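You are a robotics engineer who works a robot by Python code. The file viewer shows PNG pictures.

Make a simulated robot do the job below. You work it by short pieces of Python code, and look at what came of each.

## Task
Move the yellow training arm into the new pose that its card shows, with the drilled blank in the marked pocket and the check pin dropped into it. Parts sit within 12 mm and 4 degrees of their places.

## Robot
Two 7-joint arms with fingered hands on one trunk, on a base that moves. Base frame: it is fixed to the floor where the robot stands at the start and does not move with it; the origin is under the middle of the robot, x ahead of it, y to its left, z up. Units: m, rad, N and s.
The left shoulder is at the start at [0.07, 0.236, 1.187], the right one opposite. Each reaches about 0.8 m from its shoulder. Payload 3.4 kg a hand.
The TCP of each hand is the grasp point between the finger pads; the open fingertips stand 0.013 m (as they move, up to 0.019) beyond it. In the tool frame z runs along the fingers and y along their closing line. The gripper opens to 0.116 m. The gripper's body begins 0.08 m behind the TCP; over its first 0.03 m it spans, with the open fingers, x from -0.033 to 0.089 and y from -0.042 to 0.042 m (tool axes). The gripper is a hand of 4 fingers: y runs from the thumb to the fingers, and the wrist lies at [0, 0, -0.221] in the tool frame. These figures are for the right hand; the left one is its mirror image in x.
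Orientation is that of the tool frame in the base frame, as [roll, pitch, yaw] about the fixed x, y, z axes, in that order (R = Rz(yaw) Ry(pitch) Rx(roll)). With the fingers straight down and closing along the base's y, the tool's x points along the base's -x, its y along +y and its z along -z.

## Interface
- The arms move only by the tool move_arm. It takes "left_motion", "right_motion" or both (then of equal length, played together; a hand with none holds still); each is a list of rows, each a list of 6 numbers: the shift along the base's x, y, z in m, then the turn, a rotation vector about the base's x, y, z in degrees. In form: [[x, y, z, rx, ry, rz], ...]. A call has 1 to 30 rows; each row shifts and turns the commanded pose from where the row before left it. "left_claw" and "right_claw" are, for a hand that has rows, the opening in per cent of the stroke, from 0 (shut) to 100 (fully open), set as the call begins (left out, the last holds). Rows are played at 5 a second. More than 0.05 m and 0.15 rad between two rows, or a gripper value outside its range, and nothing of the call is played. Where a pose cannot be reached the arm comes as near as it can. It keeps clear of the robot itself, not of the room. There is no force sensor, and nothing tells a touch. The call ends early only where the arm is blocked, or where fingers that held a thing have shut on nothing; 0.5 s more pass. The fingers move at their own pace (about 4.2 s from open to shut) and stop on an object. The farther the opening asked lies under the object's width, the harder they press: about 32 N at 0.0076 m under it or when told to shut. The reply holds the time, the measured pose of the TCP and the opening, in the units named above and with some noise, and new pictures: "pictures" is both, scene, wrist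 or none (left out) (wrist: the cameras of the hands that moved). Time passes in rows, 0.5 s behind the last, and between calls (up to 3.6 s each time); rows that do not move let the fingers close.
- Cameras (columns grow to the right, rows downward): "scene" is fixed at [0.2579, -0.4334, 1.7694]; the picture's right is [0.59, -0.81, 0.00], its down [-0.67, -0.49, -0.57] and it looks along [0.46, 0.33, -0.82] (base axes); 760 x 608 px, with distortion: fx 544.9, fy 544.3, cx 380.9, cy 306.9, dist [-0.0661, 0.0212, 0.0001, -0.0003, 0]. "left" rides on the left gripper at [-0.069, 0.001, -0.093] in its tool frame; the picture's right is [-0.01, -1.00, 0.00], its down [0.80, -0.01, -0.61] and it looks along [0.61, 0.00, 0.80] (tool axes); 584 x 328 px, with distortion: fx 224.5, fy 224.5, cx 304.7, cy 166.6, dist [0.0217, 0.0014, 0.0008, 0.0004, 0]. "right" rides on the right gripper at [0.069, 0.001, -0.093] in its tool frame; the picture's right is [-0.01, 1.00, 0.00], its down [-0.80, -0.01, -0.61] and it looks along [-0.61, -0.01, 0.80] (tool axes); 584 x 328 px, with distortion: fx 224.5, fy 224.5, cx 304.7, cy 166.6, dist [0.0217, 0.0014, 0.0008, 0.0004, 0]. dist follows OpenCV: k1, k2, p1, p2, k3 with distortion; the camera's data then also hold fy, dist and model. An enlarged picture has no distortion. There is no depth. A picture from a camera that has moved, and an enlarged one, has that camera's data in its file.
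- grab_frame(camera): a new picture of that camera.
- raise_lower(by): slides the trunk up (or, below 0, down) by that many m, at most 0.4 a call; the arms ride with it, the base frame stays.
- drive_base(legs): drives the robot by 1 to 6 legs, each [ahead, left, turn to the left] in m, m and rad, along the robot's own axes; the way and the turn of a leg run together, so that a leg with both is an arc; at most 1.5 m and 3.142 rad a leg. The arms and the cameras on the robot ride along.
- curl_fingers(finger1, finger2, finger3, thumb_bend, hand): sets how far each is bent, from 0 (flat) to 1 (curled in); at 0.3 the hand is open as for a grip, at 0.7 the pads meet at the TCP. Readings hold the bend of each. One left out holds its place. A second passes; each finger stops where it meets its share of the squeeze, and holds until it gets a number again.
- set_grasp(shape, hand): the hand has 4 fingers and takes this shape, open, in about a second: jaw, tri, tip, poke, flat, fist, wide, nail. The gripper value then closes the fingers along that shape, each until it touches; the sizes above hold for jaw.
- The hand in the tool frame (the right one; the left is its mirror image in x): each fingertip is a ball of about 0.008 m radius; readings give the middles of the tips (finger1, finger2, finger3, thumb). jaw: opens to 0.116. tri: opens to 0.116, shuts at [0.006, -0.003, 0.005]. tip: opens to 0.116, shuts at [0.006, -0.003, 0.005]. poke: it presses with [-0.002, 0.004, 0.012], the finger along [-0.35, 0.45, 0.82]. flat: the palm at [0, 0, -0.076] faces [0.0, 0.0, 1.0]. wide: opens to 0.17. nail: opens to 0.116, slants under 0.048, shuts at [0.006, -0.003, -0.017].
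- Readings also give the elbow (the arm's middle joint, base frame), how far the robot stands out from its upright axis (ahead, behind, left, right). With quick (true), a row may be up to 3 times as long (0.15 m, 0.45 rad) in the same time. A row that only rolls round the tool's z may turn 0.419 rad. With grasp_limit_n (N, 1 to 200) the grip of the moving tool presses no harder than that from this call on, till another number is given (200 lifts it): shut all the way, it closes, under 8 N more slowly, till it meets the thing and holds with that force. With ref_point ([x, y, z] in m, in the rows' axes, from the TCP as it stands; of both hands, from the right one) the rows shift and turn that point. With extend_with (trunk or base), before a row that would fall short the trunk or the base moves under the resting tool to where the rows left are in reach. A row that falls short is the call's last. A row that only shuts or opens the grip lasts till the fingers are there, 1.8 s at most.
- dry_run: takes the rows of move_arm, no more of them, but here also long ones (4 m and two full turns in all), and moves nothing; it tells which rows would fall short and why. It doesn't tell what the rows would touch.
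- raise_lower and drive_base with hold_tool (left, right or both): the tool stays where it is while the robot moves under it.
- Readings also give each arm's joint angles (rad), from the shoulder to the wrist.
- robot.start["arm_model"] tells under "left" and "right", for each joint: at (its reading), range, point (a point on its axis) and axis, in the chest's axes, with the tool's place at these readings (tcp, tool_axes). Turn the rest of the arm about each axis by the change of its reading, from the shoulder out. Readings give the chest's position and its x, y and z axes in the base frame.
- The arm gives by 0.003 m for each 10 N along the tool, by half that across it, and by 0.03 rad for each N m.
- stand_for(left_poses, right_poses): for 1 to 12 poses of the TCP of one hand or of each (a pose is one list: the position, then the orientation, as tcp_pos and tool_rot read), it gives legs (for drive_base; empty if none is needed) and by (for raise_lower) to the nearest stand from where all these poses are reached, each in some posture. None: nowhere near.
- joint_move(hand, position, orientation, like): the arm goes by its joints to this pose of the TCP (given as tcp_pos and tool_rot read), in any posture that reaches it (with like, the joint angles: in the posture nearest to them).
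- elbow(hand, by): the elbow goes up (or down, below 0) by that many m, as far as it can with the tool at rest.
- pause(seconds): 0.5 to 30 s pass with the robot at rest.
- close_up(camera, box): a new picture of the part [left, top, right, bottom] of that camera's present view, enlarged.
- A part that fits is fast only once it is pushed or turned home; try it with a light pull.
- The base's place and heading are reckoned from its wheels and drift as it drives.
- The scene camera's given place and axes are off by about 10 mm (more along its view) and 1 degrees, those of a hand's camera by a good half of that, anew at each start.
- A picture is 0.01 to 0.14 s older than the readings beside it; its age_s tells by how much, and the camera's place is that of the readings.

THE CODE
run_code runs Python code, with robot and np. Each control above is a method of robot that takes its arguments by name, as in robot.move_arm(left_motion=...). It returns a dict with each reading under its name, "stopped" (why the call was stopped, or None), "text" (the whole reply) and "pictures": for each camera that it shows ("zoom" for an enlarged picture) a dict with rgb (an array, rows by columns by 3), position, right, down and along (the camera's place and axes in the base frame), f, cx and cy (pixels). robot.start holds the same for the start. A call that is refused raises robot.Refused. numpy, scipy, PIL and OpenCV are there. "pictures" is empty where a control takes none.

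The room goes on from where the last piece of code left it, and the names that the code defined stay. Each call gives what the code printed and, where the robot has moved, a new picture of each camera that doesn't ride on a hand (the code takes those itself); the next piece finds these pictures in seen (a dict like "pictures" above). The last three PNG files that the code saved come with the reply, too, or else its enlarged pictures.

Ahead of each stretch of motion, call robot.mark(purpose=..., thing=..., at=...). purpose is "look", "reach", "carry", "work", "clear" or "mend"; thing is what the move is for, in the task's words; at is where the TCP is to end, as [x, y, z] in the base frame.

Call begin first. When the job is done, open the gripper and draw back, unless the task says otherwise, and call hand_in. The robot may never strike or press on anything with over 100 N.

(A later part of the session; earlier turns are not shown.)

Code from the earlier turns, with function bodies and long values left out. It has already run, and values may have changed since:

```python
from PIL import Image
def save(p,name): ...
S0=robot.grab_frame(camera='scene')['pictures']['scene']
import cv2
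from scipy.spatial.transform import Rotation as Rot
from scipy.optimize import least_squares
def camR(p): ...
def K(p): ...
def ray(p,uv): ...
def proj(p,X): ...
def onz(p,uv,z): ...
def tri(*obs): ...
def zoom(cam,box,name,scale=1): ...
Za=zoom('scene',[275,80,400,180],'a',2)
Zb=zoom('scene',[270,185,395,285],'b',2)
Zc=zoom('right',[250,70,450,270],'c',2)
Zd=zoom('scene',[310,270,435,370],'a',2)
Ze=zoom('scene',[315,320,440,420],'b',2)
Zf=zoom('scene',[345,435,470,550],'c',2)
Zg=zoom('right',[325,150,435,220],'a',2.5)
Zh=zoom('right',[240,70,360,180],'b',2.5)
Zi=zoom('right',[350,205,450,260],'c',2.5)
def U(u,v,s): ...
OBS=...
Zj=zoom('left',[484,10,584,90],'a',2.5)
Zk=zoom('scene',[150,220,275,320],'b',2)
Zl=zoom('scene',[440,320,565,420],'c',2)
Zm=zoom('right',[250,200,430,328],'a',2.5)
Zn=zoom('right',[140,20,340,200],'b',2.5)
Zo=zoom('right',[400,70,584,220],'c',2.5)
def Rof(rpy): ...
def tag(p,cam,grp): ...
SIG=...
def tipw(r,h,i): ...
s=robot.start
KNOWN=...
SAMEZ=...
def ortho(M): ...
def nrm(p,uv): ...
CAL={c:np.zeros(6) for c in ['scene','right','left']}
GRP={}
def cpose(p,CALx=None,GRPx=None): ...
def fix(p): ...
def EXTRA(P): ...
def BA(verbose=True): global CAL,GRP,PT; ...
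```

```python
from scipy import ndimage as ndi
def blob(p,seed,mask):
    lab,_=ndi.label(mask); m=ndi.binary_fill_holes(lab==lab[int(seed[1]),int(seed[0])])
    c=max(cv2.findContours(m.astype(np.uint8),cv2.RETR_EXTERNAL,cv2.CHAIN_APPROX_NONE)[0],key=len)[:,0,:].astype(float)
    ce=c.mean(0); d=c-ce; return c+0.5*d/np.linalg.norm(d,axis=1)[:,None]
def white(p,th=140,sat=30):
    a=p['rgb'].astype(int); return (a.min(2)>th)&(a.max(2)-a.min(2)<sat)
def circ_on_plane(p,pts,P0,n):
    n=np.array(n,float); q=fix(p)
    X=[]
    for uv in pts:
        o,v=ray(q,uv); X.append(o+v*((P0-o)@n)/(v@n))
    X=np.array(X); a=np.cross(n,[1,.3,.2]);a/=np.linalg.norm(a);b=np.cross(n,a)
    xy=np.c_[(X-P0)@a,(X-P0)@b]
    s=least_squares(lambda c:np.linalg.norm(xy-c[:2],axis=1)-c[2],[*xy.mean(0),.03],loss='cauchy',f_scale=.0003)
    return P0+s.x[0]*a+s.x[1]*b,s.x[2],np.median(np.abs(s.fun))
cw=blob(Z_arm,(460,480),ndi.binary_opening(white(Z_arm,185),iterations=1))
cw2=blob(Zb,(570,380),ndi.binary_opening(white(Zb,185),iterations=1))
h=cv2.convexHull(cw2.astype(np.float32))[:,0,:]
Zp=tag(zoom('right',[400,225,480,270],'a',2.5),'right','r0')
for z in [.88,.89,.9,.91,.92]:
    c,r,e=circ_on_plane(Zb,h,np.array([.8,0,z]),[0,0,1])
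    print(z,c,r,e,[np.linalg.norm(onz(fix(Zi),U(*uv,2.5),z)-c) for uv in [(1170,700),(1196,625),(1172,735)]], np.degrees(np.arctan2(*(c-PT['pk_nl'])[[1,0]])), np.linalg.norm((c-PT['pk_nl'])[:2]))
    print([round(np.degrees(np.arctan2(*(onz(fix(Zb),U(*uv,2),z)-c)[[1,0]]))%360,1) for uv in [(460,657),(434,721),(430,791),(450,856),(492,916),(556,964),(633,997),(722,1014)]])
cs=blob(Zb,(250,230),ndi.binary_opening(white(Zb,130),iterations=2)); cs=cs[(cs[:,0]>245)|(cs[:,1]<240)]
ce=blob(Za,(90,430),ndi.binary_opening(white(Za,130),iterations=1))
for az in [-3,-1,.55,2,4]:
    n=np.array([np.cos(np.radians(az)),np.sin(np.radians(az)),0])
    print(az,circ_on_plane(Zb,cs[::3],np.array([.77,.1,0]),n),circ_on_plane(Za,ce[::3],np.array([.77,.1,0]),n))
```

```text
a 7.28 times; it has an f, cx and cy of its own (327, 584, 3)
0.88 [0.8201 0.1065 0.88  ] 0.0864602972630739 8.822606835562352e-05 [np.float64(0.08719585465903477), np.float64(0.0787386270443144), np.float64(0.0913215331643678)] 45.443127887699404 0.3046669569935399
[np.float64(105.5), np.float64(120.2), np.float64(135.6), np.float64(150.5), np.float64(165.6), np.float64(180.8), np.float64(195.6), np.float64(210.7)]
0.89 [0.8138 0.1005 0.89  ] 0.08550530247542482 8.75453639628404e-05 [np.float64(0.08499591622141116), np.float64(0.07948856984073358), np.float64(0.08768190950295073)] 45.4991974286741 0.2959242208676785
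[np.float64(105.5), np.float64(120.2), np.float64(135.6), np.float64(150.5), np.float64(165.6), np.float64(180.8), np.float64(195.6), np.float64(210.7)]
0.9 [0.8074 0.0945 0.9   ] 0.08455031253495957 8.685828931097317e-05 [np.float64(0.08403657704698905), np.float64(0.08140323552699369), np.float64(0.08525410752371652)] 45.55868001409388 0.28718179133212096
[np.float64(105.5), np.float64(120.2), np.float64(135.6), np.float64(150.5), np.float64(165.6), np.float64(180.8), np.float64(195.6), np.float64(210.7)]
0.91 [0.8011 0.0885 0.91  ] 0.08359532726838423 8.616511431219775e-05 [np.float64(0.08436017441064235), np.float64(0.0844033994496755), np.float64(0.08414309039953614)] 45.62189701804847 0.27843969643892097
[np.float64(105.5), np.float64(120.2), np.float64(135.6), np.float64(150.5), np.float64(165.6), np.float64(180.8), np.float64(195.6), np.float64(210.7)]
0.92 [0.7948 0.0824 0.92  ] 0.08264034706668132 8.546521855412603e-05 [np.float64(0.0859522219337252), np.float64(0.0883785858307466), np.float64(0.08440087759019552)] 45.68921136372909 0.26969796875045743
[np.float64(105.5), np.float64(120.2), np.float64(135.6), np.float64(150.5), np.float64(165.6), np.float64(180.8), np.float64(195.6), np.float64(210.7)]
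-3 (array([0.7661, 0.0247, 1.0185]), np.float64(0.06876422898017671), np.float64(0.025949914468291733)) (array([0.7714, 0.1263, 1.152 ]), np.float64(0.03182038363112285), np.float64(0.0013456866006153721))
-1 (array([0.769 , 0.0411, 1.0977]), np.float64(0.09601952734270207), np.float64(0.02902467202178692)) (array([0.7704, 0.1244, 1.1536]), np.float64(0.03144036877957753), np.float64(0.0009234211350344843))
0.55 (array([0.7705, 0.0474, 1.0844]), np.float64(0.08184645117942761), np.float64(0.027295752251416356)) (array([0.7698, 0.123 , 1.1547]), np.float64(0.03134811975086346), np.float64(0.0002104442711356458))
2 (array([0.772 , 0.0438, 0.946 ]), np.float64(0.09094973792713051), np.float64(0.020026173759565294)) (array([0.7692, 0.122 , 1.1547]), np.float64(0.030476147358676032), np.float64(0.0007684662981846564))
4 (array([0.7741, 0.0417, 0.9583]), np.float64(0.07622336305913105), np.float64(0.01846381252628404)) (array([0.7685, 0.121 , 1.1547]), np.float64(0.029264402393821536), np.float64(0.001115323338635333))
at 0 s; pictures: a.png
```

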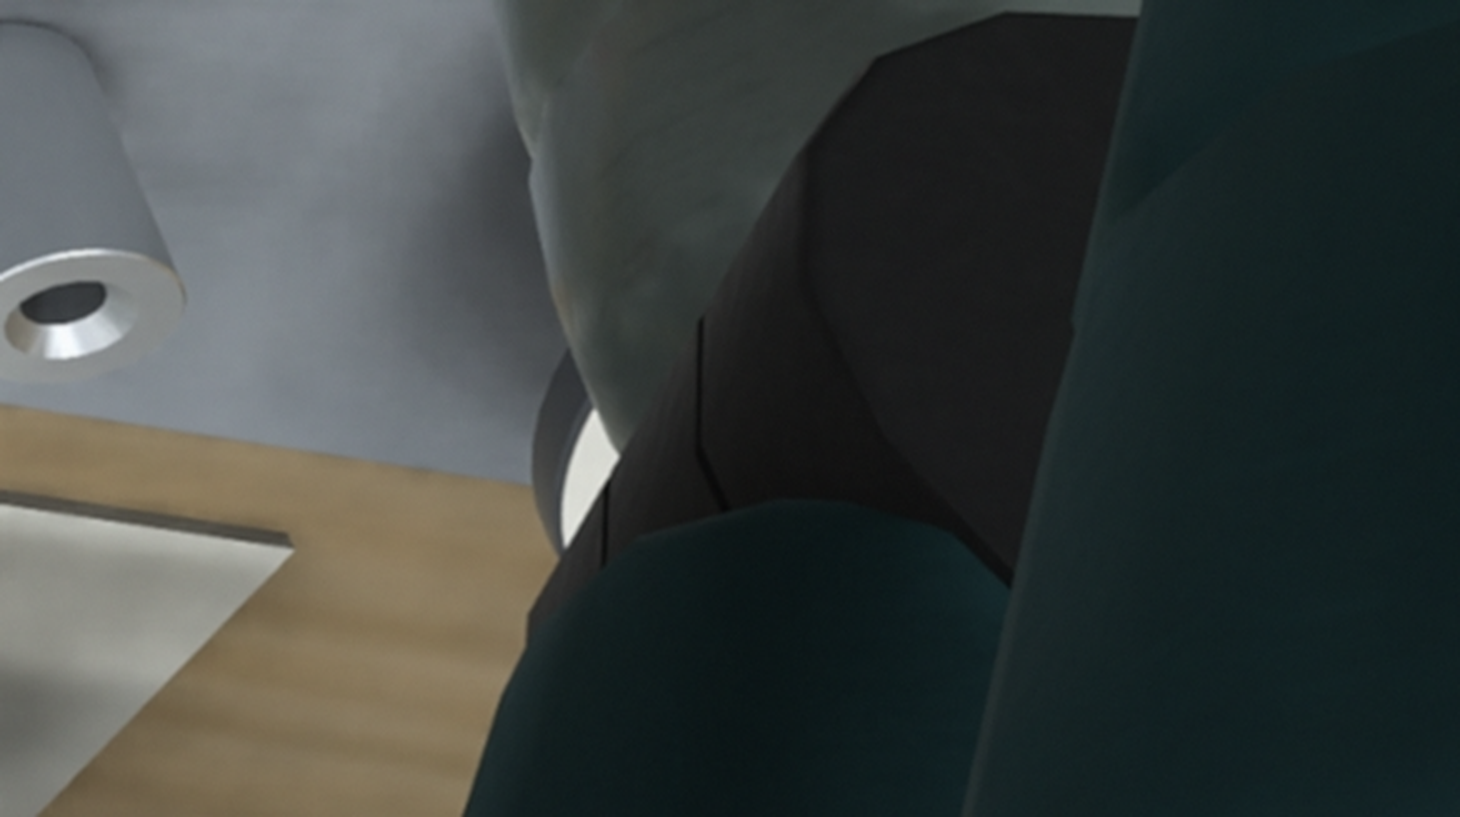

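```python
B0=circ_on_plane(Zb,h,np.array([.8,0,.909]),[0,0,1])[0]; print(B0)
def UU(l,s): return [U(u,v,s) for u,v in l]
tt=UU([(523,655),(560,737),(650,783),(760,799),(880,770),(960,710),(995,630)],2)
for z in [.935,.94,.945]:
    print(circ_on_plane(Zb,tt,np.array([.8,0,z]),[0,0,1]),[onz(fix(Zb),uv,z)-B0 for uv in UU([(523,650),(650,718),(790,793),(812,775),(960,617),(900,585),(988,595)],2)])
n=np.array([np.cos(np.radians(.55)),np.sin(np.radians(.55)),0])
sp=UU([(442,390),(520,330),(640,388),(740,480),(806,630),(745,706),(620,660),(500,545),(460,470),(790,560)],2)
for w in [.028,.032,.036]:
    a=circ_on_plane(Zb,sp,B0-w*n,n); b=circ_on_plane(Za,ce[::3],B0-w*n,n)
    d=b[0]-a[0];print(w,a,b,np.linalg.norm(d),np.degrees(np.arctan2(d[1],d[2])))
def onpl(p,uv,P0,n):
    o,v=ray(fix(p),uv); return o+v*((P0-o)@n)/(v@n)
for w in [0,.012,.015,.018]:
    print(w,'bush',circ_on_plane(Za,UU([(1175,255),(1262,157),(1358,260),(1272,355),(1200,185),(1335,325),(1205,325),(1330,188)],2),B0-w*n,n))
```

```text
[0.8017 0.0891 0.909 ]
(array([0.807 , 0.0935, 0.935 ]), np.float64(0.04116185945136264), np.float64(0.00012296067282292766)) [array([-0.0245,  0.0328,  0.026 ]), array([-0.0236,  0.0052,  0.026 ]), array([-0.0227, -0.0247,  0.026 ]), array([-0.0174, -0.0253,  0.026 ]), array([ 0.0257, -0.0236,  0.026 ]), array([ 0.0255, -0.0106,  0.026 ]), array([ 0.0326, -0.0245,  0.026 ])]
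(array([0.8037, 0.0904, 0.94  ]), np.float64(0.04092001721254254), np.float64(0.00012217671779218842)) [array([-0.0276,  0.0295,  0.031 ]), array([-0.0267,  0.0021,  0.031 ]), array([-0.0258, -0.0277,  0.031 ]), array([-0.0205, -0.0282,  0.031 ]), array([ 0.0223, -0.0266,  0.031 ]), array([ 0.0221, -0.0137,  0.031 ]), array([ 0.0291, -0.0274,  0.031 ])]
(array([0.8004, 0.0873, 0.945 ]), np.float64(0.04067817511559635), np.float64(0.00012139284505079118)) [array([-0.0307,  0.0262,  0.036 ]), array([-0.0299, -0.0011,  0.036 ]), array([-0.029 , -0.0306,  0.036 ]), array([-0.0237, -0.0312,  0.036 ]), array([ 0.0189, -0.0296,  0.036 ]), array([ 0.0187, -0.0167,  0.036 ]), array([ 0.0257, -0.0304,  0.036 ])]
0.028 (array([0.7737, 0.0901, 0.9905]), np.float64(0.03793585110526514), np.float64(0.00019713658108872975)) (array([0.7734, 0.1268, 1.1503]), np.float64(0.03156336125798531), np.float64(0.00021128346944957604)) 0.16397325100074353 12.949781734754241
0.032 (array([0.7698, 0.0861, 0.9965]), np.float64(0.03765039355625924), np.float64(0.00019671458625023994)) (array([0.7694, 0.1226, 1.1551]), np.float64(0.03132597584265697), np.float64(0.0002103751041042934)) 0.16274119592515018 12.950274576841919
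0.036 (array([0.7658, 0.0821, 1.0025]), np.float64(0.03736493576347453), np.float64(0.00019628477592882956)) (array([0.7655, 0.1183, 1.1599]), np.float64(0.03108858902000308), np.float64(0.00020961397673035023)) 0.16150915072097477 12.950773698850742
0 bush (array([ 0.8029, -0.0345,  1.3121]), np.float64(0.013374745049504791), np.float64(0.0014705659274073931))
0.012 bush (array([ 0.791 , -0.0432,  1.3222]), np.float64(0.013087988856948498), np.float64(0.0014380048720781177))
0.015 bush (array([ 0.788 , -0.0454,  1.3247]), np.float64(0.013016336032906405), np.float64(0.001429921198370326))
0.018 bush (array([ 0.785 , -0.0467,  1.3259]), np.float64(0.014195276320822795), np.float64(0.0013549880615234648))
at 0 s; pictures: none, as the robot has not moved
```

```python
def Rax(a,deg): a=np.array(a,float);return Rot.from_rotvec(a/np.linalg.norm(a)*np.radians(deg)).as_matrix()
M=dict(bx=.8017,by=.0891,zs=.992,az=-104.45,L1=.16,L2=.14,L3=.067)
def TA(q,M_=None):
    # frames: x forward(bend side), y hinge axis (far side), z along link
    m=M if M_ is None else M_
    R0=Rax([0,0,1],m['az']+q[0]); S=np.array([m['bx'],m['by'],m['zs']])
    R1=R0@Rax([0,1,0],q[1]); E=S+R1[:,2]*m['L1']
    R2=R1@Rax([0,1,0],q[2]); W=E+R2[:,2]*m['L2']
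    R3=R2@Rax([0,0,1],q[3]); R4=R3@Rax([0,1,0],q[4]); T=W+R4[:,2]*m['L3']
    return dict(R0=R0,R1=R1,R2=R2,R3=R3,R4=R4,S=S,E=E,W=W,T=T)
bp=UU([(1175,255),(1262,157),(1358,260),(1272,355),(1200,185),(1335,325),(1205,325),(1330,188)],2)
for w in [0,15,30,45,60]:
    t=TA([15,-15,60,90,w])
    for hb in [.010,.013,.016]:
        c,r,e=circ_on_plane(Za,bp,t['W']-t['R4'][:,0]*hb,t['R4'][:,0])
        print(w,hb,t['R4'].T@(c-t['W']),r,e)
t=TA([15,-15,60,90,30]); print(t)
for w in [.018,.02,.022,.024]:
    print(w,t['R3'].T@(onpl(Za,U(868,340,2),t['E']-w*t['R3'][:,1]*np.sign(-t['R3'][2,1]),t['R3'][:,1])-t['E']))
```

```text
0 0.01 [-0.01    0.0013  0.1048] 0.013134988611646576 0.0014433348867640312
0 0.013 [-0.013   0.0036  0.1078] 0.014327538335805762 0.0013360843594948943
0 0.016 [-0.016   0.0018  0.1114] 0.012991645241344427 0.0014271079643669998
15 0.01 [-0.01    0.0001  0.0807] 0.012456619719444537 0.00039433395378976697
15 0.013 [-0.013   0.0003  0.0826] 0.012404407844693915 0.0003926792411339279
15 0.016 [-0.016   0.0006  0.0846] 0.012352196179577465 0.00039101562175994885
30 0.01 [-0.01   -0.0012  0.0689] 0.011953369878922461 3.2422498213475516e-05
30 0.013 [-0.013  -0.001   0.0698] 0.011910231043922729 3.231566717056163e-05
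30 0.016 [-0.016  -0.0008  0.0708] 0.01186709209629101 3.2208961411611496e-05
45 0.01 [-0.01   -0.0023  0.0631] 0.011939217114751384 0.0001632339654185251
45 0.013 [-0.013  -0.0021  0.0632] 0.011898839098497834 0.00016281683252332164
45 0.016 [-0.016  -0.002   0.0634] 0.011858463929729402 0.0001623957102922088
60 0.01 [-0.01   -0.0033  0.0619] 0.012278341857032917 0.00011582803573116553
60 0.013 [-0.013  -0.0031  0.0612] 0.012236699673157077 0.0001155545029955388
60 0.016 [-0.016  -0.003   0.0606] 0.01219505757967954 0.00011528047170109284
{'R0': array([[ 0.0096,  1.    ,  0.    ],
       [-1.    ,  0.0096,  0.    ],
       [ 0.    ,  0.    ,  1.    ]]), 'R1': array([[ 0.0093,  1.    , -0.0025],
       [-0.9659,  0.0096,  0.2588],
       [ 0.2588,  0.    ,  0.9659]]), 'R2': array([[ 0.0068,  1.    ,  0.0068],
       [-0.7071,  0.0096, -0.7071],
       [-0.7071,  0.    ,  0.7071]]), 'R3': array([[ 1.    , -0.0068,  0.0068],
       [ 0.0096,  0.7071, -0.7071],
       [-0.    ,  0.7071,  0.7071]]), 'R4': array([[ 0.8626, -0.0068,  0.5059],
       [ 0.3619,  0.7071, -0.6075],
       [-0.3536,  0.7071,  0.6124]]), 'S': array([0.8017, 0.0891, 0.992 ]), 'E': array([0.8013, 0.1305, 1.1465]), 'W': array([0.8023, 0.0315, 1.2455]), 'T': array([ 0.8361, -0.0092,  1.2866])}
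0.018 [0.0259 0.018  0.13  ]
0.02 [-0.0079  0.02    0.1714]
0.022 [-0.0416  0.022   0.2129]
0.024 [-0.0753  0.024   0.2543]
at 0 s; pictures: none, as the robot has not moved
```

```python
AM=robot.start['arm_model']
def FK(h,q):
    m=AM[h]; R=np.eye(3); t=np.zeros(3); pts=[];axs=[]
    for i in range(7):
        p=np.array(m['point'][i]);a=np.array(m['axis'][i]);a=a/np.linalg.norm(a)
        pts.append(R@p+t);axs.append(R@a)
        Ri=cv2.Rodrigues(a*(q[i]-m['at'][i]))[0]
        t=R@(p-Ri@p)+t;R=R@Ri
    return R@np.array(m['tcp'])+t,R@np.array(m['tool_axes']).T,np.array(pts),np.array(axs)
def IK(h,P,R,q0,chest,it=60,cen=.05):
    rg=np.array(AM[h]['range']);q=np.array(q0,float);mid=rg.mean(1);hw=(rg[:,1]-rg[:,0])/2
    for k in range(it):
        p,Rc,pts,axs=FK(h,q)
        e=np.r_[P-chest-p,.3*cv2.Rodrigues(R@Rc.T)[0][:,0]]
        J=np.r_[np.cross(axs,p-pts).T,.3*axs.T]
        Ji=J.T@np.linalg.inv(J@J.T+1e-4*np.eye(6))
        u=(q-mid)/hw
        dq=Ji@e+((np.eye(7)-Ji@J)@(-cen*u**7*4/hw) if k<it-6 else 0)
        dq*=min(1,.3/max(np.abs(dq).max(),1e-9)); q=np.clip(q+dq,rg[:,0],rg[:,1])
    return q,np.linalg.norm(e),np.minimum(q-rg[:,0],rg[:,1]-q).min(),pts[3]+chest
def frame(z,y):
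    z=np.array(z,float);z/=np.linalg.norm(z);y=np.array(y,float);y=y-z*(y@z);y/=np.linalg.norm(y);return np.array([np.cross(y,z),y,z]).T
def down(yaw): return Rax([0,0,1],yaw)@np.diag([-1.,1,-1])
ch0=np.array(s['chest position'])
print(FK('right',s['right_joint angles'])[0]+ch0)
for z in [.2,.25,.3]:
    print(z,[onz(fix(S0),U(*uv,2),z) for uv in [(367,1126),(380,1070),(300,1115),(520,1170)]],[onz(fix(W0_left),U(*uv,2),z) for uv in [(598,205),(650,168),(560,215),(739,215)]])
print(tri((fix(S0),U(367,1126,2)),(fix(W0_left),U(598,205,2))))
rng=np.random.default_rng(0)
def sols(h,P,R,chest,n=12):
    rg=np.array(AM[h]['range']);out=[]
    for i in range(n):
        q,e,m,el=IK(h,np.array(P),R,rng.uniform(rg[:,0],rg[:,1]),chest,it=100,cen=.2)
        if e<1e-3 and all(np.abs(q-o[0]).max()>.8 for o in out): out.append((q,m,el))
    return out
ch=ch0+[.23,0,0]
for nm,P,R in [('blank',[.7925,-.064,.89],down(0)),('pocket',[.606,-.11,.94],down(0)),('pin',[.52,-.311,.955],down(0)),('pinup',[.606,-.11,1.12],down(0))]:
    print(nm,IK('right',np.array(P),R,s['right_joint angles'],ch))
for sg in [1,-1]:
  for tilt in [0,20]:
    for qq in [[15,-15,60,90,-45],[-30,45,90,0,-45]]:
        t=TA(qq);R3=t['R3'];R=frame(R3@[np.cos(np.radians(tilt)),0,-np.sin(np.radians(tilt))],sg*R3[:,1])
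        print(sg,tilt,qq)
        for o in sols('right',t['W'],R,ch): print('   ',o[0].round(2),round(o[1],2),o[2].round(2))
```

```text
[ 0.3713 -0.2899  1.1391]
0.2 [array([0.1322, 0.1423, 0.2   ]), array([0.194 , 0.1816, 0.2   ]), array([0.0863, 0.2267, 0.2   ]), array([ 0.2162, -0.0623,  0.2   ])] [array([0.1209, 0.1196, 0.2   ]), array([ 0.2119, -0.0023,  0.2   ]), array([0.0937, 0.2147, 0.2   ]), array([ 0.0998, -0.2318,  0.2   ])]
0.25 [array([0.1357, 0.1239, 0.25  ]), array([0.1956, 0.162 , 0.25  ]), array([0.0913, 0.2057, 0.25  ]), array([ 0.2172, -0.0742,  0.25  ])] [array([0.1407, 0.1184, 0.25  ]), array([0.2274, 0.0021, 0.25  ]), array([0.1147, 0.209 , 0.25  ]), array([ 0.1205, -0.2167,  0.25  ])]
0.3 [array([0.1393, 0.1056, 0.3   ]), array([0.1973, 0.1425, 0.3   ]), array([0.0964, 0.1847, 0.3   ]), array([ 0.2181, -0.0861,  0.3   ])] [array([0.1604, 0.1171, 0.3   ]), array([0.2429, 0.0065, 0.3   ]), array([0.1357, 0.2033, 0.3   ]), array([ 0.1413, -0.2016,  0.3   ])]
(array([0.1384, 0.1207, 0.2515]), [np.float64(0.0035412027461983126), np.float64(0.003541202746198469)])
blank (array([-1.1519,  2.5656,  0.9628,  1.3029, -1.1476,  1.0981,  2.4526]), np.float64(0.216358133425188), np.float64(0.0), array([ 0.527 , -0.3646,  1.2725]))
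pocket (array([-1.035 ,  2.5562,  0.9313,  2.1228, -1.3257,  1.0845,  2.9024]), np.float64(2.9406505148178845e-16), np.float64(0.009409938651982586), array([ 0.5147, -0.3673,  1.2971]))
pin (array([ 0.2002,  2.016 , -0.3713,  2.5133, -1.4169,  1.1368,  2.3546]), np.float64(0.0019290137668614377), np.float64(0.0), array([ 0.3037, -0.4867,  1.3001]))
pinup (array([-0.6896,  2.5098,  1.1156,  1.9816, -0.8895,  1.441 ,  2.709 ]), np.float64(2.1588771306901906e-16), np.float64(0.05583381457651937), array([ 0.4587, -0.3761,  1.3628]))
1 0 [15, -15, 60, 90, -45]
    [ 2.35  0.1  -2.07  1.87 -2.51  1.38 -1.86] 0.35 [ 0.5  -0.24  1.37]
    [ 1.14  0.07 -1.03  1.87  2.82  1.57 -2.93] 0.04 [ 0.56 -0.23  1.09]
1 0 [-30, 45, 90, 0, -45]
    [-0.83  2.28  0.73  2.44 -2.26  0.53 -0.4 ] 0.07 [ 0.46 -0.43  1.3 ]
    [ 1.4   1.09 -1.51  2.44 -2.17  0.93 -0.85] 0.07 [ 0.45 -0.46  1.16]
    [ 0.59  0.84 -0.7   2.44  0.87 -1.31  1.98] 0.07 [ 0.43 -0.43  1.04]
1 20 [15, -15, 60, 90, -45]
    [ 1.64  0.39 -1.29  1.92  0.48 -1.37  0.49] 0.6 [ 0.56 -0.32  1.21]
1 20 [-30, 45, 90, 0, -45]
-1 0 [15, -15, 60, 90, -45]
    [ 2.33  0.11 -2.06  1.86 -2.52  1.39  1.27] 0.34 [ 0.51 -0.24  1.37]
    [ 0.76 -0.25 -0.73  1.86 -0.67 -1.35  2.95] 0.05 [ 0.49 -0.15  1.01]
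    [ 2.09  0.2  -1.85  1.86  0.44 -1.51 -2.08] 0.49 [ 0.54 -0.26  1.32]
    [ 0.86 -0.15 -0.8   1.86  2.56  1.42 -0.09] 0.25 [ 0.51 -0.17  1.03]
-1 0 [-30, 45, 90, 0, -45]
    [ 0.78  0.96 -0.89  2.44 -2.23  1.19  2.08] 0.07 [ 0.44 -0.45  1.08]
    [-0.81  2.3   0.7   2.44  0.86 -0.51 -0.37] 0.07 [ 0.46 -0.43  1.31]
    [-0.59  2.54  0.49  2.44 -2.61  0.33 -3.  ] 0.0 [ 0.45 -0.38  1.37]
    [ 1.45  1.09 -1.56  2.44  0.97 -0.91 -0.83] 0.07 [ 0.45 -0.46  1.17]
-1 20 [15, -15, 60, 90, -45]
    [ 2.13  0.41 -1.77  1.92  0.71 -1.14 -2.3 ] 0.6 [ 0.52 -0.32  1.32]
    [ 2.16  0.41 -1.79  1.92 -2.42  1.13  0.86] 0.44 [ 0.52 -0.32  1.33]
    [ 0.89 -0.19 -0.58  1.92 -0.15 -1.53  2.79] 0.21 [ 0.52 -0.17  1.04]
-1 20 [-30, 45, 90, 0, -45]
at 0 s; pictures: none, as the robot has not moved
```

```python
from scipy.spatial.transform import Slerp
from scipy.interpolate import CubicSpline, PchipInterpolator
LAST=robot.start
CMD={h:(np.array(s[h+'_tcp_pos']),Rof(s[h+'_tool_rot'])) for h in ['left','right']}
def meas(h,r=None):
    r=r or LAST; return np.array(r[h+'_tcp_pos']),Rof(r[h+'_tool_rot'])
def rows_of(start,poses):
    P,R=start;out=[]
    for p,r in poses:
        out.append([float(x) for x in np.r_[p-P,np.degrees(Rot.from_matrix(r@R.T).as_rotvec())]]);P,R=p,r
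    return out
def ease(n,k=.6):
    u=np.arange(1,n+1)/n; return u-k*np.sin(2*np.pi*u)/(2*np.pi)
def path(start,wps,step=.035,rstep=.12,k=.6,nmin=1):
    W=[start]+[(np.array(p,float),R) for p,R in wps]
    d=[max(np.linalg.norm(b[0]-a[0])/step,Rot.from_matrix(b[1]@a[1].T).magnitude()/rstep,1e-3) for a,b in zip(W,W[1:])]
    t=np.r_[0,np.cumsum(d)];t/=t[-1]
    sp=PchipInterpolator(t,np.array([w[0] for w in W])); sl=Slerp(t,Rot.from_matrix([w[1] for w in W]))
    for n in range(nmin,200):
        u=np.clip(ease(n,k),0,1); poses=list(zip(sp(u),sl(u).as_matrix())); r=np.array(rows_of(start,poses))
        if np.linalg.norm(r[:,:3],axis=1).max()<=step and np.radians(np.linalg.norm(r[:,3:],axis=1).max())<=rstep: return poses
def show(r,h):
    P,R=meas(h,r)
    print('t',r['t'],'stopped',r['stopped'],'| pos',P,'err mm',((P-CMD[h][0])*1000).round(1),'rot err deg',np.degrees(Rot.from_matrix(R@CMD[h][1].T).as_rotvec()).round(2),'gap',r[h+'_finger_gap'])
    print('  q',r[h+'_joint angles'],'elbow',r[h+'_elbow'],'chest',r['chest position']); print('  bend',r[h+'_bend'],'tips',r[h+'_fingertips'])
def go(h,poses,claw=None,**kw):
    global LAST
    a={h+'_motion':rows_of(CMD[h],poses)}
    if claw is not None: a[h+'_claw']=claw
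    r=robot.move_arm(**a,**kw); LAST=r; CMD[h]=poses[-1]; show(r,h)
    if r['stopped']: print(r['text'])
    return r
def dry(h,poses):
    print(len(poses),robot.dry_run(**{h+'_motion':rows_of(CMD[h],poses)})['text'])
def track(h,poses,q,chest,every=3):
    for i,(P,R) in enumerate(poses):
        q,e,m,el=IK(h,P,R,q,chest,it=20)
        if i%every==0 or i==len(poses)-1 or e>1e-3: print(i,P.round(3),q.round(2),round(e,4),round(m,2),el.round(2))
    return q
RL=frame([np.cos(np.radians(-30)),np.sin(np.radians(-30)),0],[0,0,-1])
pl=path(CMD['left'],[([.46,.30,1.10],RL)],rstep=.14,k=.4)
track('left',pl,s['left_joint angles'],ch0); dry('left',pl)
ch=ch0+[.19,.06,0]
for nm,P,R in [('pre',[.72,-.11,1.0],down(15)),('blank',[.7925,-.064,.89],down(15)),('pocket',[.606,-.11,.94],down(15)),('pin',[.52,-.311,.955],down(0)),('pinup',[.606,-.11,1.12],down(0))]:
    print(nm,IK('right',np.array(P),R,[1.9,.4,-1.5,1.3,-1.5,1.5,2],ch,it=150))
pr=path(CMD['right'],[([.53,-.17,1.02],down(15))]);dry('right',pr)
pr=path(CMD['right'],[([.53,-.17,1.02],down(15)),([.6025,-.124,.89],down(15))]);dry('right',pr)
```

```text
0 [0.466 0.093 1.177] [ 2.01  0.49 -1.5   1.49 -1.19  1.82 -0.48] 0.0 0.19 [0.3  0.34 1.3 ]
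3 [0.466 0.118 1.168] [ 2.12  0.73 -1.65  1.71 -1.12  1.55 -0.43] 0.0 0.45 [0.26 0.4  1.3 ]
6 [0.464 0.155 1.154] [ 2.05  1.08 -1.61  1.99 -1.22  1.31 -0.35] 0.0 0.53 [0.21 0.46 1.26]
9 [0.463 0.201 1.137] [ 1.88  1.49 -1.57  2.24 -1.31  0.94 -0.35] 0.0 0.28 [0.12 0.51 1.2 ]
12 [0.462 0.245 1.12 ] [ 1.72  1.82 -1.65  2.36 -1.22  0.48 -0.53] 0.0 0.16 [0.03 0.51 1.18]
15 [0.461 0.278 1.108] [ 1.83  1.98 -1.96  2.37 -0.77  0.22 -1.08] 0.0 0.14 [-0.01  0.5   1.16]
18 [0.46 0.3  1.1 ] [ 2.11  2.12 -2.3   2.34 -0.44  0.21 -1.5 ] 0.0 0.17 [-0.03  0.48  1.11]
19 every row is in reach
left fingertips at the last pose, as now bent (base frame): [[0.472, 0.315, 1.035], [0.453, 0.282, 1.035], [0.453, 0.282, 1.167], [0.472, 0.315, 1.167]]
pre (array([ 1.809 ,  0.6226, -1.8102,  1.473 , -1.3662,  1.4944,  2.128 ]), np.float64(2.387624894196368e-16), np.float64(0.5127687484405385), array([ 0.4926, -0.3123,  1.2388]))
blank (array([ 1.4756,  0.2374, -1.6862,  0.8438, -1.5466,  1.408 ,  1.9185]), np.float64(2.874277142073027e-15), np.float64(0.599124980943472), array([ 0.5305, -0.2121,  1.1599]))
pocket (array([ 1.6548,  0.8924, -1.7531,  2.0313, -1.5728,  1.4431,  2.4429]), np.float64(2.1677797545656835e-16), np.float64(0.4819835952012568), array([ 0.4527, -0.3707,  1.2001]))
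pin (array([ 1.3659,  1.7142, -1.4241,  2.2812, -1.5834,  1.511 ,  2.1401]), np.float64(2.7755575615628914e-16), np.float64(0.23210374834954584), array([ 0.2494, -0.4502,  1.1949]))
pinup (array([ 2.2961,  0.7996, -1.9364,  1.8932, -1.0508,  1.5927,  2.5768]), np.float64(2.1677797545656835e-16), np.float64(0.41441099317283614), array([ 0.4228, -0.3528,  1.3205]))
11 every row is in reach
right fingertips at the last pose, as now bent (base frame): [[0.494, -0.109, 1.015], [0.531, -0.099, 1.015], [0.565, -0.227, 1.015], [0.528, -0.237, 1.015]]
17 right hand would fall short: row 10, 11, 12, 13, 14, 15, 16, 17 (row 10: joint 1, 2 at its end (1 is at the shoulder); short by 0.013 m and 0.017 rad; another posture of the arm reaches the last pose; with extend_with the robot looks for a place from which the rows are in reach)
right fingertips at the last pose, as now bent (base frame): [[0.566, -0.063, 0.885], [0.603, -0.053, 0.885], [0.637, -0.181, 0.885], [0.601, -0.191, 0.885]]
at 0 s; pictures: scene
```

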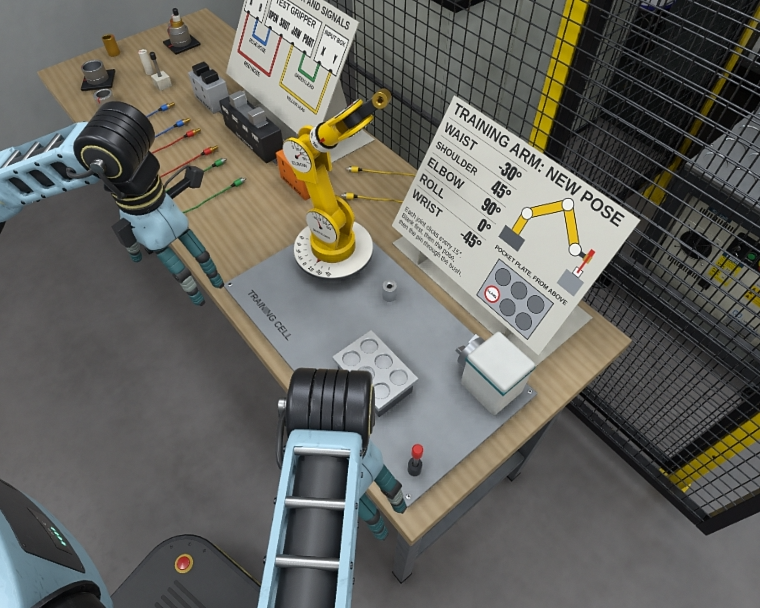

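```python
def gframe(R3,tilt): return frame(R3@[np.cos(np.radians(tilt)),0,-np.sin(np.radians(tilt))],-R3[:,1])
def qpath(u):
    uw=np.clip((u-.2)/.8,0,1)
    return [15-45*uw,-15+60*u,60+30*u,90-90*u,-45]
for ch in [ch0+[.19,.06,0],ch0+[.18,.12,0]]:
    print('chest',ch)
    q=IK('right',np.array([.606,-.11,1.0]),down(15),[1.9,.4,-1.5,1.3,-1.5,1.5,2],ch,it=150)[0]
    ps=[]
    for w in np.linspace(30,-45,6):
        t=TA([15,-15,60,90,w]); ps.append((t['W']+.044*t['R4'][:,2],gframe(t['R3'],(w+45)*.8)))
    q=track('right',path((np.array([.606,-.11,1.0]),down(15)),[ps[0]]),q,ch,100)
    q=track('right',ps,q,ch,2)
    ps=[]
    for u in np.linspace(0,1,21):
        t=TA(qpath(u)); ps.append((t['W'],gframe(t['R3'],-8)))
    q=track('right',ps,q,ch,4)
    q=track('right',path(ps[-1],[([.52,-.311,.955],down(0))]),q,ch,100)
```

```text
chest [0.1922 0.0598 1.1879]
0 [ 0.608 -0.109  1.003] [ 1.89  0.88 -1.82  2.03 -1.4   1.49  2.4 ] 0.0 0.49 [ 0.45 -0.37  1.24]
36 [0.825 0.005 1.272] [ 1.87  0.54 -1.31  1.21 -1.32  1.14 -0.62] 0.0 0.87 [ 0.5  -0.29  1.27]
0 [0.825 0.005 1.272] [ 1.87  0.54 -1.31  1.21 -1.32  1.14 -0.62] 0.0 0.87 [ 0.5  -0.29  1.27]
2 [0.803 0.    1.277] [ 1.96  0.73 -1.49  1.75 -1.91  0.91  0.07] 0.0 0.77 [ 0.46 -0.34  1.28]
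4 [0.781 0.004 1.272] [ 2.    0.66 -1.64  2.02 -2.58  1.2   0.71] 0.0 0.28 [ 0.47 -0.32  1.29]
5 [0.771 0.009 1.268] [ 2.09  0.52 -1.81  2.04 -2.75  1.42  0.96] 0.0 0.11 [ 0.48 -0.29  1.31]
0 [0.802 0.032 1.246] [ 2.15  0.26 -2.04  1.84 -2.78  1.48  1.2 ] 0.0 0.08 [ 0.49 -0.22  1.33]
4 [ 0.803 -0.027  1.215] [ 2.23  0.34 -2.03  1.83 -2.39  1.45  1.35] 0.0 0.48 [ 0.48 -0.24  1.34]
8 [ 0.771 -0.071  1.172] [ 2.19  0.42 -1.93  1.78 -2.    1.56  1.49] 0.0 0.45 [ 0.48 -0.26  1.33]
12 [ 0.729 -0.092  1.119] [ 2.13  0.61 -1.86  1.86 -1.74  1.51  1.69] 0.0 0.5 [ 0.47 -0.31  1.31]
16 [ 0.686 -0.088  1.063] [ 1.95  0.9  -1.75  2.06 -1.67  1.31  1.86] 0.0 0.46 [ 0.44 -0.37  1.26]
20 [ 0.653 -0.062  1.006] [ 1.65  1.15 -1.68  2.25 -1.79  0.91  1.95] 0.0 0.26 [ 0.4  -0.41  1.2 ]
0 [ 0.649 -0.07   1.005] [ 1.63  1.18 -1.65  2.27 -1.79  0.94  1.97] 0.0 0.25 [ 0.39 -0.42  1.19]
13 [ 0.52  -0.311  0.955] [ 1.39  1.71 -1.45  2.28 -1.59  1.51  2.14] 0.0 0.23 [ 0.25 -0.45  1.19]
chest [0.1822 0.1198 1.1879]
0 [ 0.608 -0.109  1.003] [ 1.86  1.04 -1.78  2.01 -1.44  1.54  2.23] 0.0 0.47 [ 0.41 -0.34  1.23]
36 [0.825 0.005 1.272] [ 1.85  0.62 -1.3   1.15 -1.25  1.19 -0.77] 0.0 0.82 [ 0.48 -0.25  1.26]
0 [0.825 0.005 1.272] [ 1.86  0.62 -1.3   1.15 -1.25  1.19 -0.77] 0.0 0.82 [ 0.48 -0.25  1.26]
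2 [0.803 0.    1.277] [ 1.92  0.87 -1.45  1.74 -1.81  0.88 -0.12] 0.0 0.77 [ 0.43 -0.31  1.26]
4 [0.781 0.004 1.272] [ 1.91  0.86 -1.56  2.06 -2.58  1.1   0.57] 0.0 0.28 [ 0.44 -0.3   1.26]
5 [0.771 0.009 1.268] [ 1.95  0.75 -1.7   2.12 -2.84  1.33  0.82] 0.0 0.02 [ 0.45 -0.28  1.27]
0 [0.802 0.032 1.246] [ 2.17  0.46 -2.09  1.94 -2.86  1.4   1.18] 0.0034 0.0 [ 0.47 -0.21  1.32]
4 [ 0.803 -0.027  1.215] [ 2.2   0.55 -2.03  1.91 -2.49  1.39  1.27] 0.0 0.38 [ 0.46 -0.24  1.32]
8 [ 0.771 -0.071  1.172] [ 2.15  0.62 -1.91  1.85 -2.1   1.53  1.38] 0.0 0.47 [ 0.45 -0.25  1.31]
12 [ 0.729 -0.092  1.119] [ 2.09  0.8  -1.83  1.89 -1.81  1.51  1.55] 0.0 0.5 [ 0.44 -0.29  1.29]
16 [ 0.686 -0.088  1.063] [ 1.91  1.07 -1.72  2.04 -1.67  1.31  1.68] 0.0 0.47 [ 0.4  -0.34  1.24]
20 [ 0.653 -0.062  1.006] [ 1.63  1.32 -1.65  2.2  -1.64  0.9   1.68] 0.0 0.31 [ 0.34 -0.37  1.19]
0 [ 0.649 -0.07   1.005] [ 1.61  1.34 -1.63  2.21 -1.64  0.92  1.7 ] 0.0 0.3 [ 0.34 -0.38  1.19]
13 [ 0.52  -0.311  0.955] [ 1.33  1.76 -1.4   2.12 -1.56  1.5   1.93] 0.0 0.4 [ 0.23 -0.39  1.2 ]
at 0 s; pictures: none, as the robot has not moved
```

```python
robot.mark(purpose='clear',thing='left hand away from the training arm',at=[.46,.30,1.10])
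r=go('left',pl)
L1=tag(robot.grab_frame(camera='left')['pictures']['left'],'left','l1'); RL1=r
Image.fromarray(L1['rgb']).resize((1168,656),Image.LANCZOS).save('left.png')
print(r['text'])
```

```text
t 5.0 stopped None | pos [0.4576 0.3005 1.1012] err mm [-2.4  0.5  1.2] rot err deg [0.32 0.09 0.08] gap 0.1159
  q [2.112, 2.149, -2.293, 2.354, -0.518, 0.218, -1.435] elbow [-0.0325, 0.4753, 1.104] chest [0.0014, 0.0005, 1.1879]
  bend [0.3, 0.3, 0.3, 0.3] tips [[-0.0185, 0.0659, 0.0054], [0.019, 0.0658, 0.005], [0.0182, -0.0665, 0.0052], [-0.0182, -0.0663, 0.0053]]
t: 5.0
left_tcp_pos: [0.4576, 0.3005, 1.1012]
left_tool_rot: [-1.575, 0.004, -2.093]
left_finger_gap: 0.1159
left_shape: jaw
left_bend: [0.3, 0.3, 0.3, 0.3]
left_fingertips: [[-0.0185, 0.0659, 0.0054], [0.019, 0.0658, 0.005], [0.0182, -0.0665, 0.0052], [-0.0182, -0.0663, 0.0053]]
left_joint angles: [2.112, 2.149, -2.293, 2.354, -0.518, 0.218, -1.435]
left_elbow: [-0.0325, 0.4753, 1.104]
right_tcp_pos: [0.3751, -0.2915, 1.1351]
right_tool_rot: [3.14, -0.002, -3.141]
right_finger_gap: 0.1156
right_shape: jaw
right_bend: [0.3, 0.3, 0.3, 0.3]
right_fingertips: [[0.0191, 0.0654, 0.005], [-0.0194, 0.0662, 0.0047], [-0.0194, -0.0661, 0.0045], [0.0189, -0.066, 0.0046]]
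right_joint angles: [-0.049, 2.281, 0.339, 2.039, -0.824, 1.459, 2.14]
right_elbow: [0.1068, -0.4377, 1.3716]
left joints allow a turn about the tool's z of: [2.269, -5.934]
trunk travel left (down, up): [-0.694, 0.246]
robot x, y, heading: [0.0034, -0.0013, -0.003]
stands out: [0.484, 0.263, 0.547, 0.514]
chest position: [0.0014, 0.0005, 1.1879]
chest axes: [[1.0, 0.0, -0.0011], [0.0, 1.0, -0.0003], [0.0011, 0.0003, 1.0]]
at 5 s; pictures: scene, left.png
```

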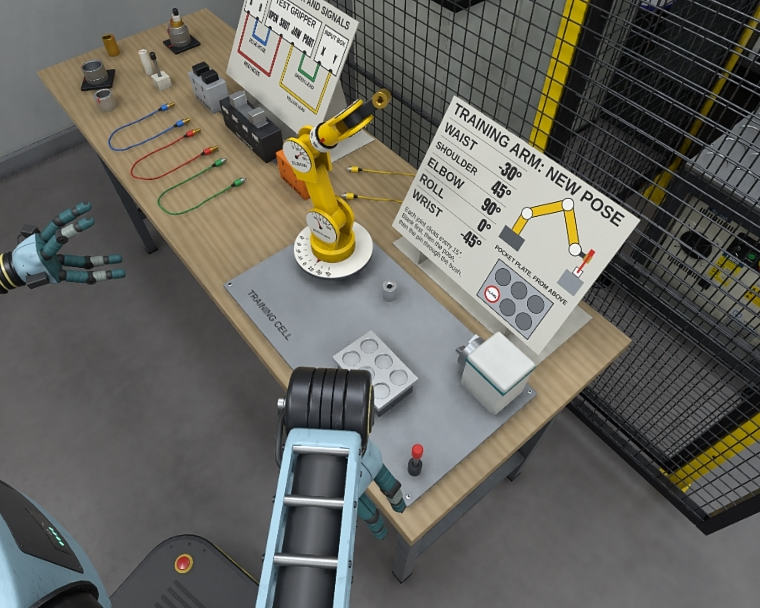

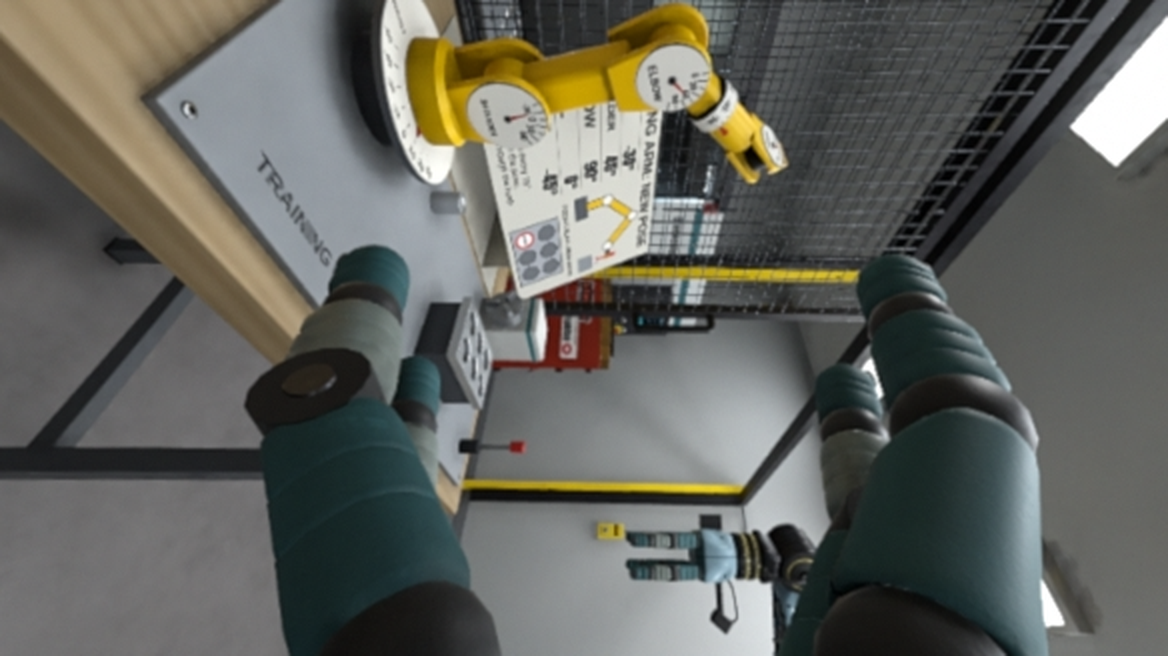

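```python
L1a=tag(zoom('left',[295,0,425,100],'a',2.5),'left','l1')
L1b=tag(zoom('left',[170,0,300,115],'b',2.5),'left','l1')
L1c=tag(zoom('left',[195,140,305,240],'c',2.5),'left','l1')
```

```text
a 3.31 times; it has an f, cx and cy of its own (327, 584, 3)
b 2.88 times; it has an f, cx and cy of its own (327, 584, 3)
c 3.28 times; it has an f, cx and cy of its own (327, 584, 3)
at 5 s; pictures: a.png, b.png, c.png
```

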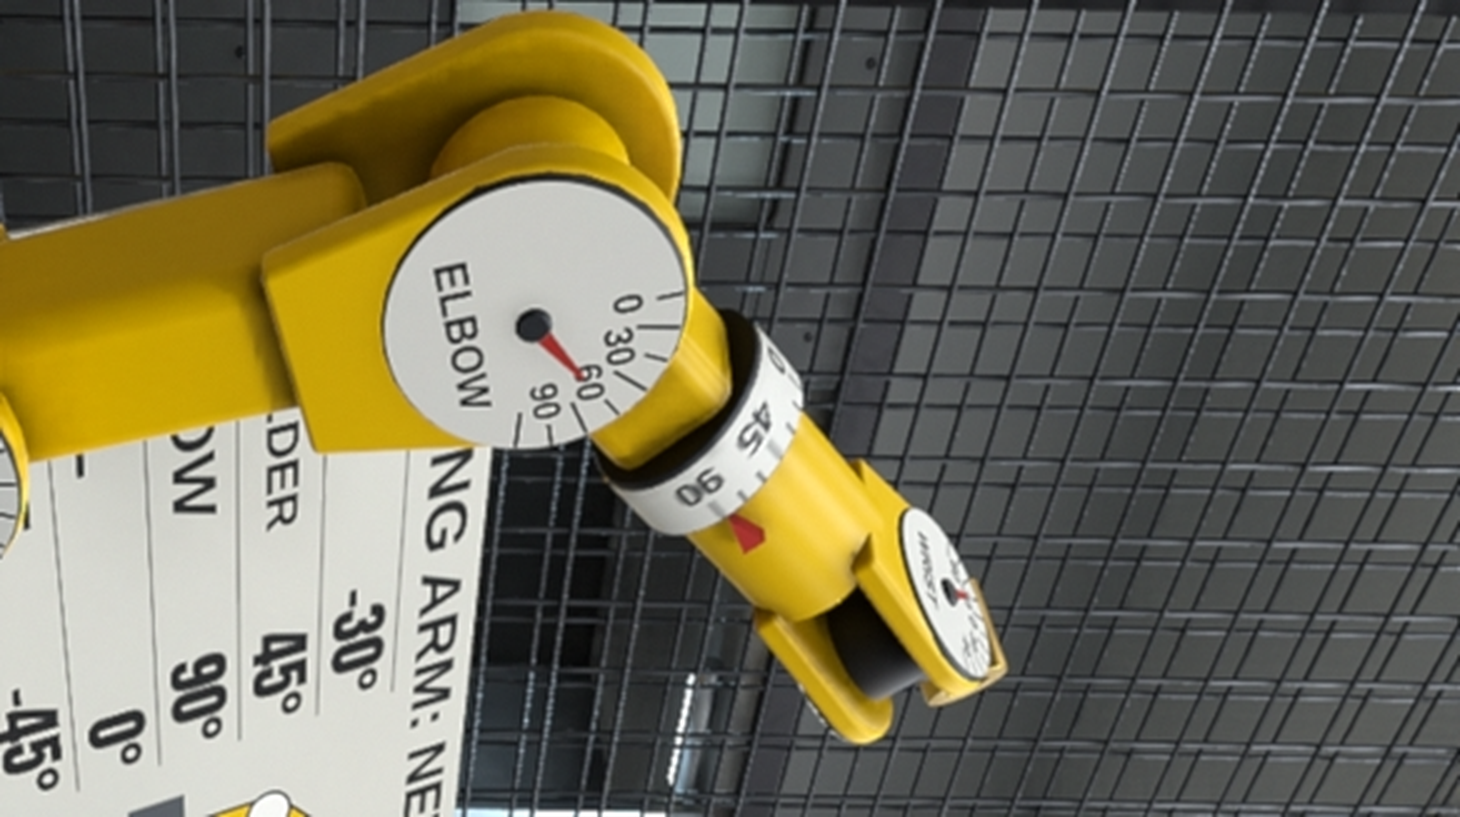

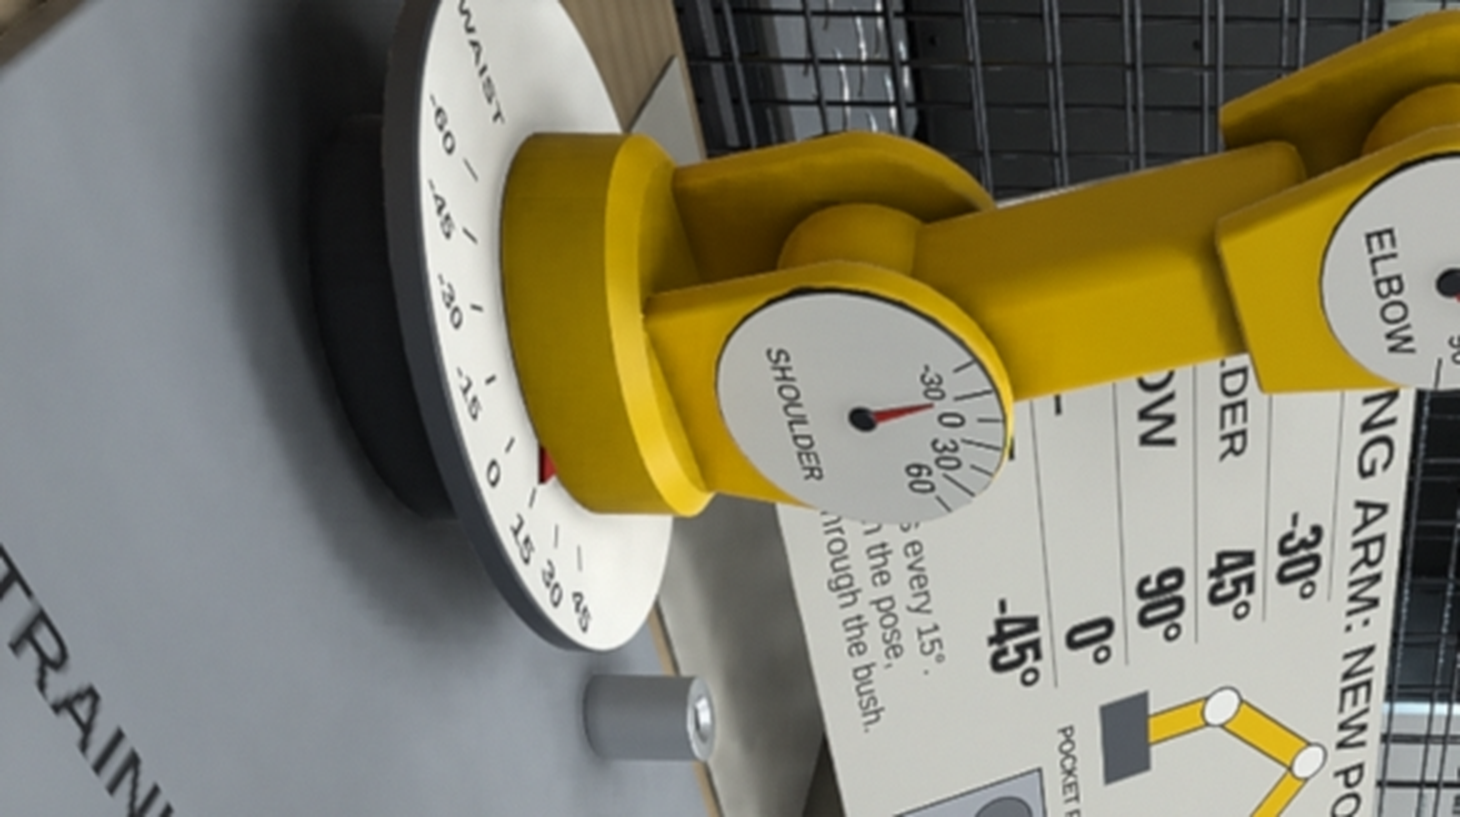

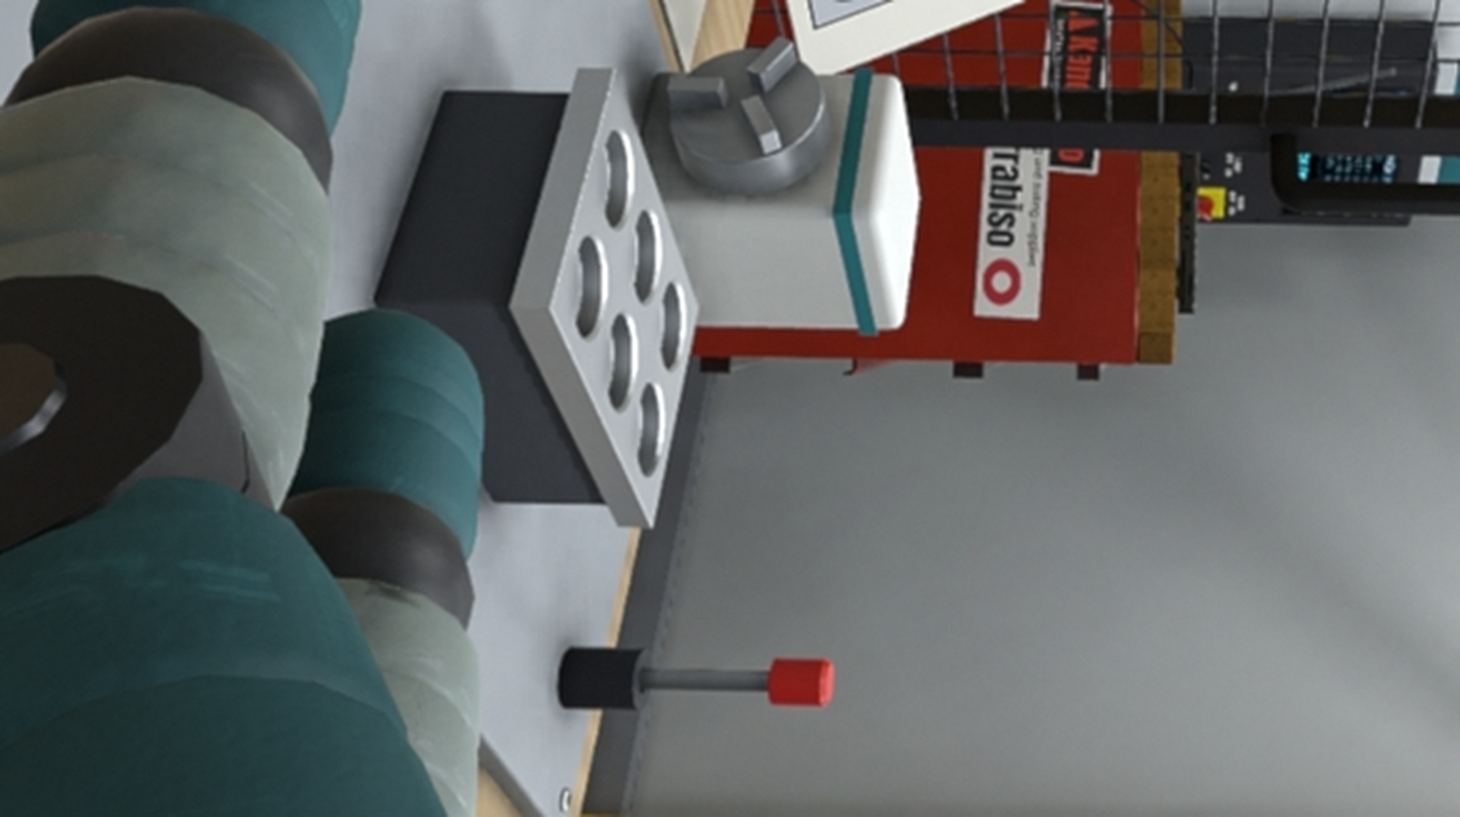

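```python
L1d=tag(zoom('left',[300,250,420,322],'a',2.5),'left','l1')
L1e=tag(zoom('left',[60,30,160,86],'b',1),'left','l1')
L1f=tag(zoom('left',[350,50,410,95],'c',2.5),'left','l1')
```

```text
a 4.61 times; it has an f, cx and cy of its own (327, 584, 3)
b 5.85 times; it has an f, cx and cy of its own (327, 584, 3)
c 7.31 times; it has an f, cx and cy of its own (327, 584, 3)
at 5 s; pictures: a.png, b.png, c.png
```

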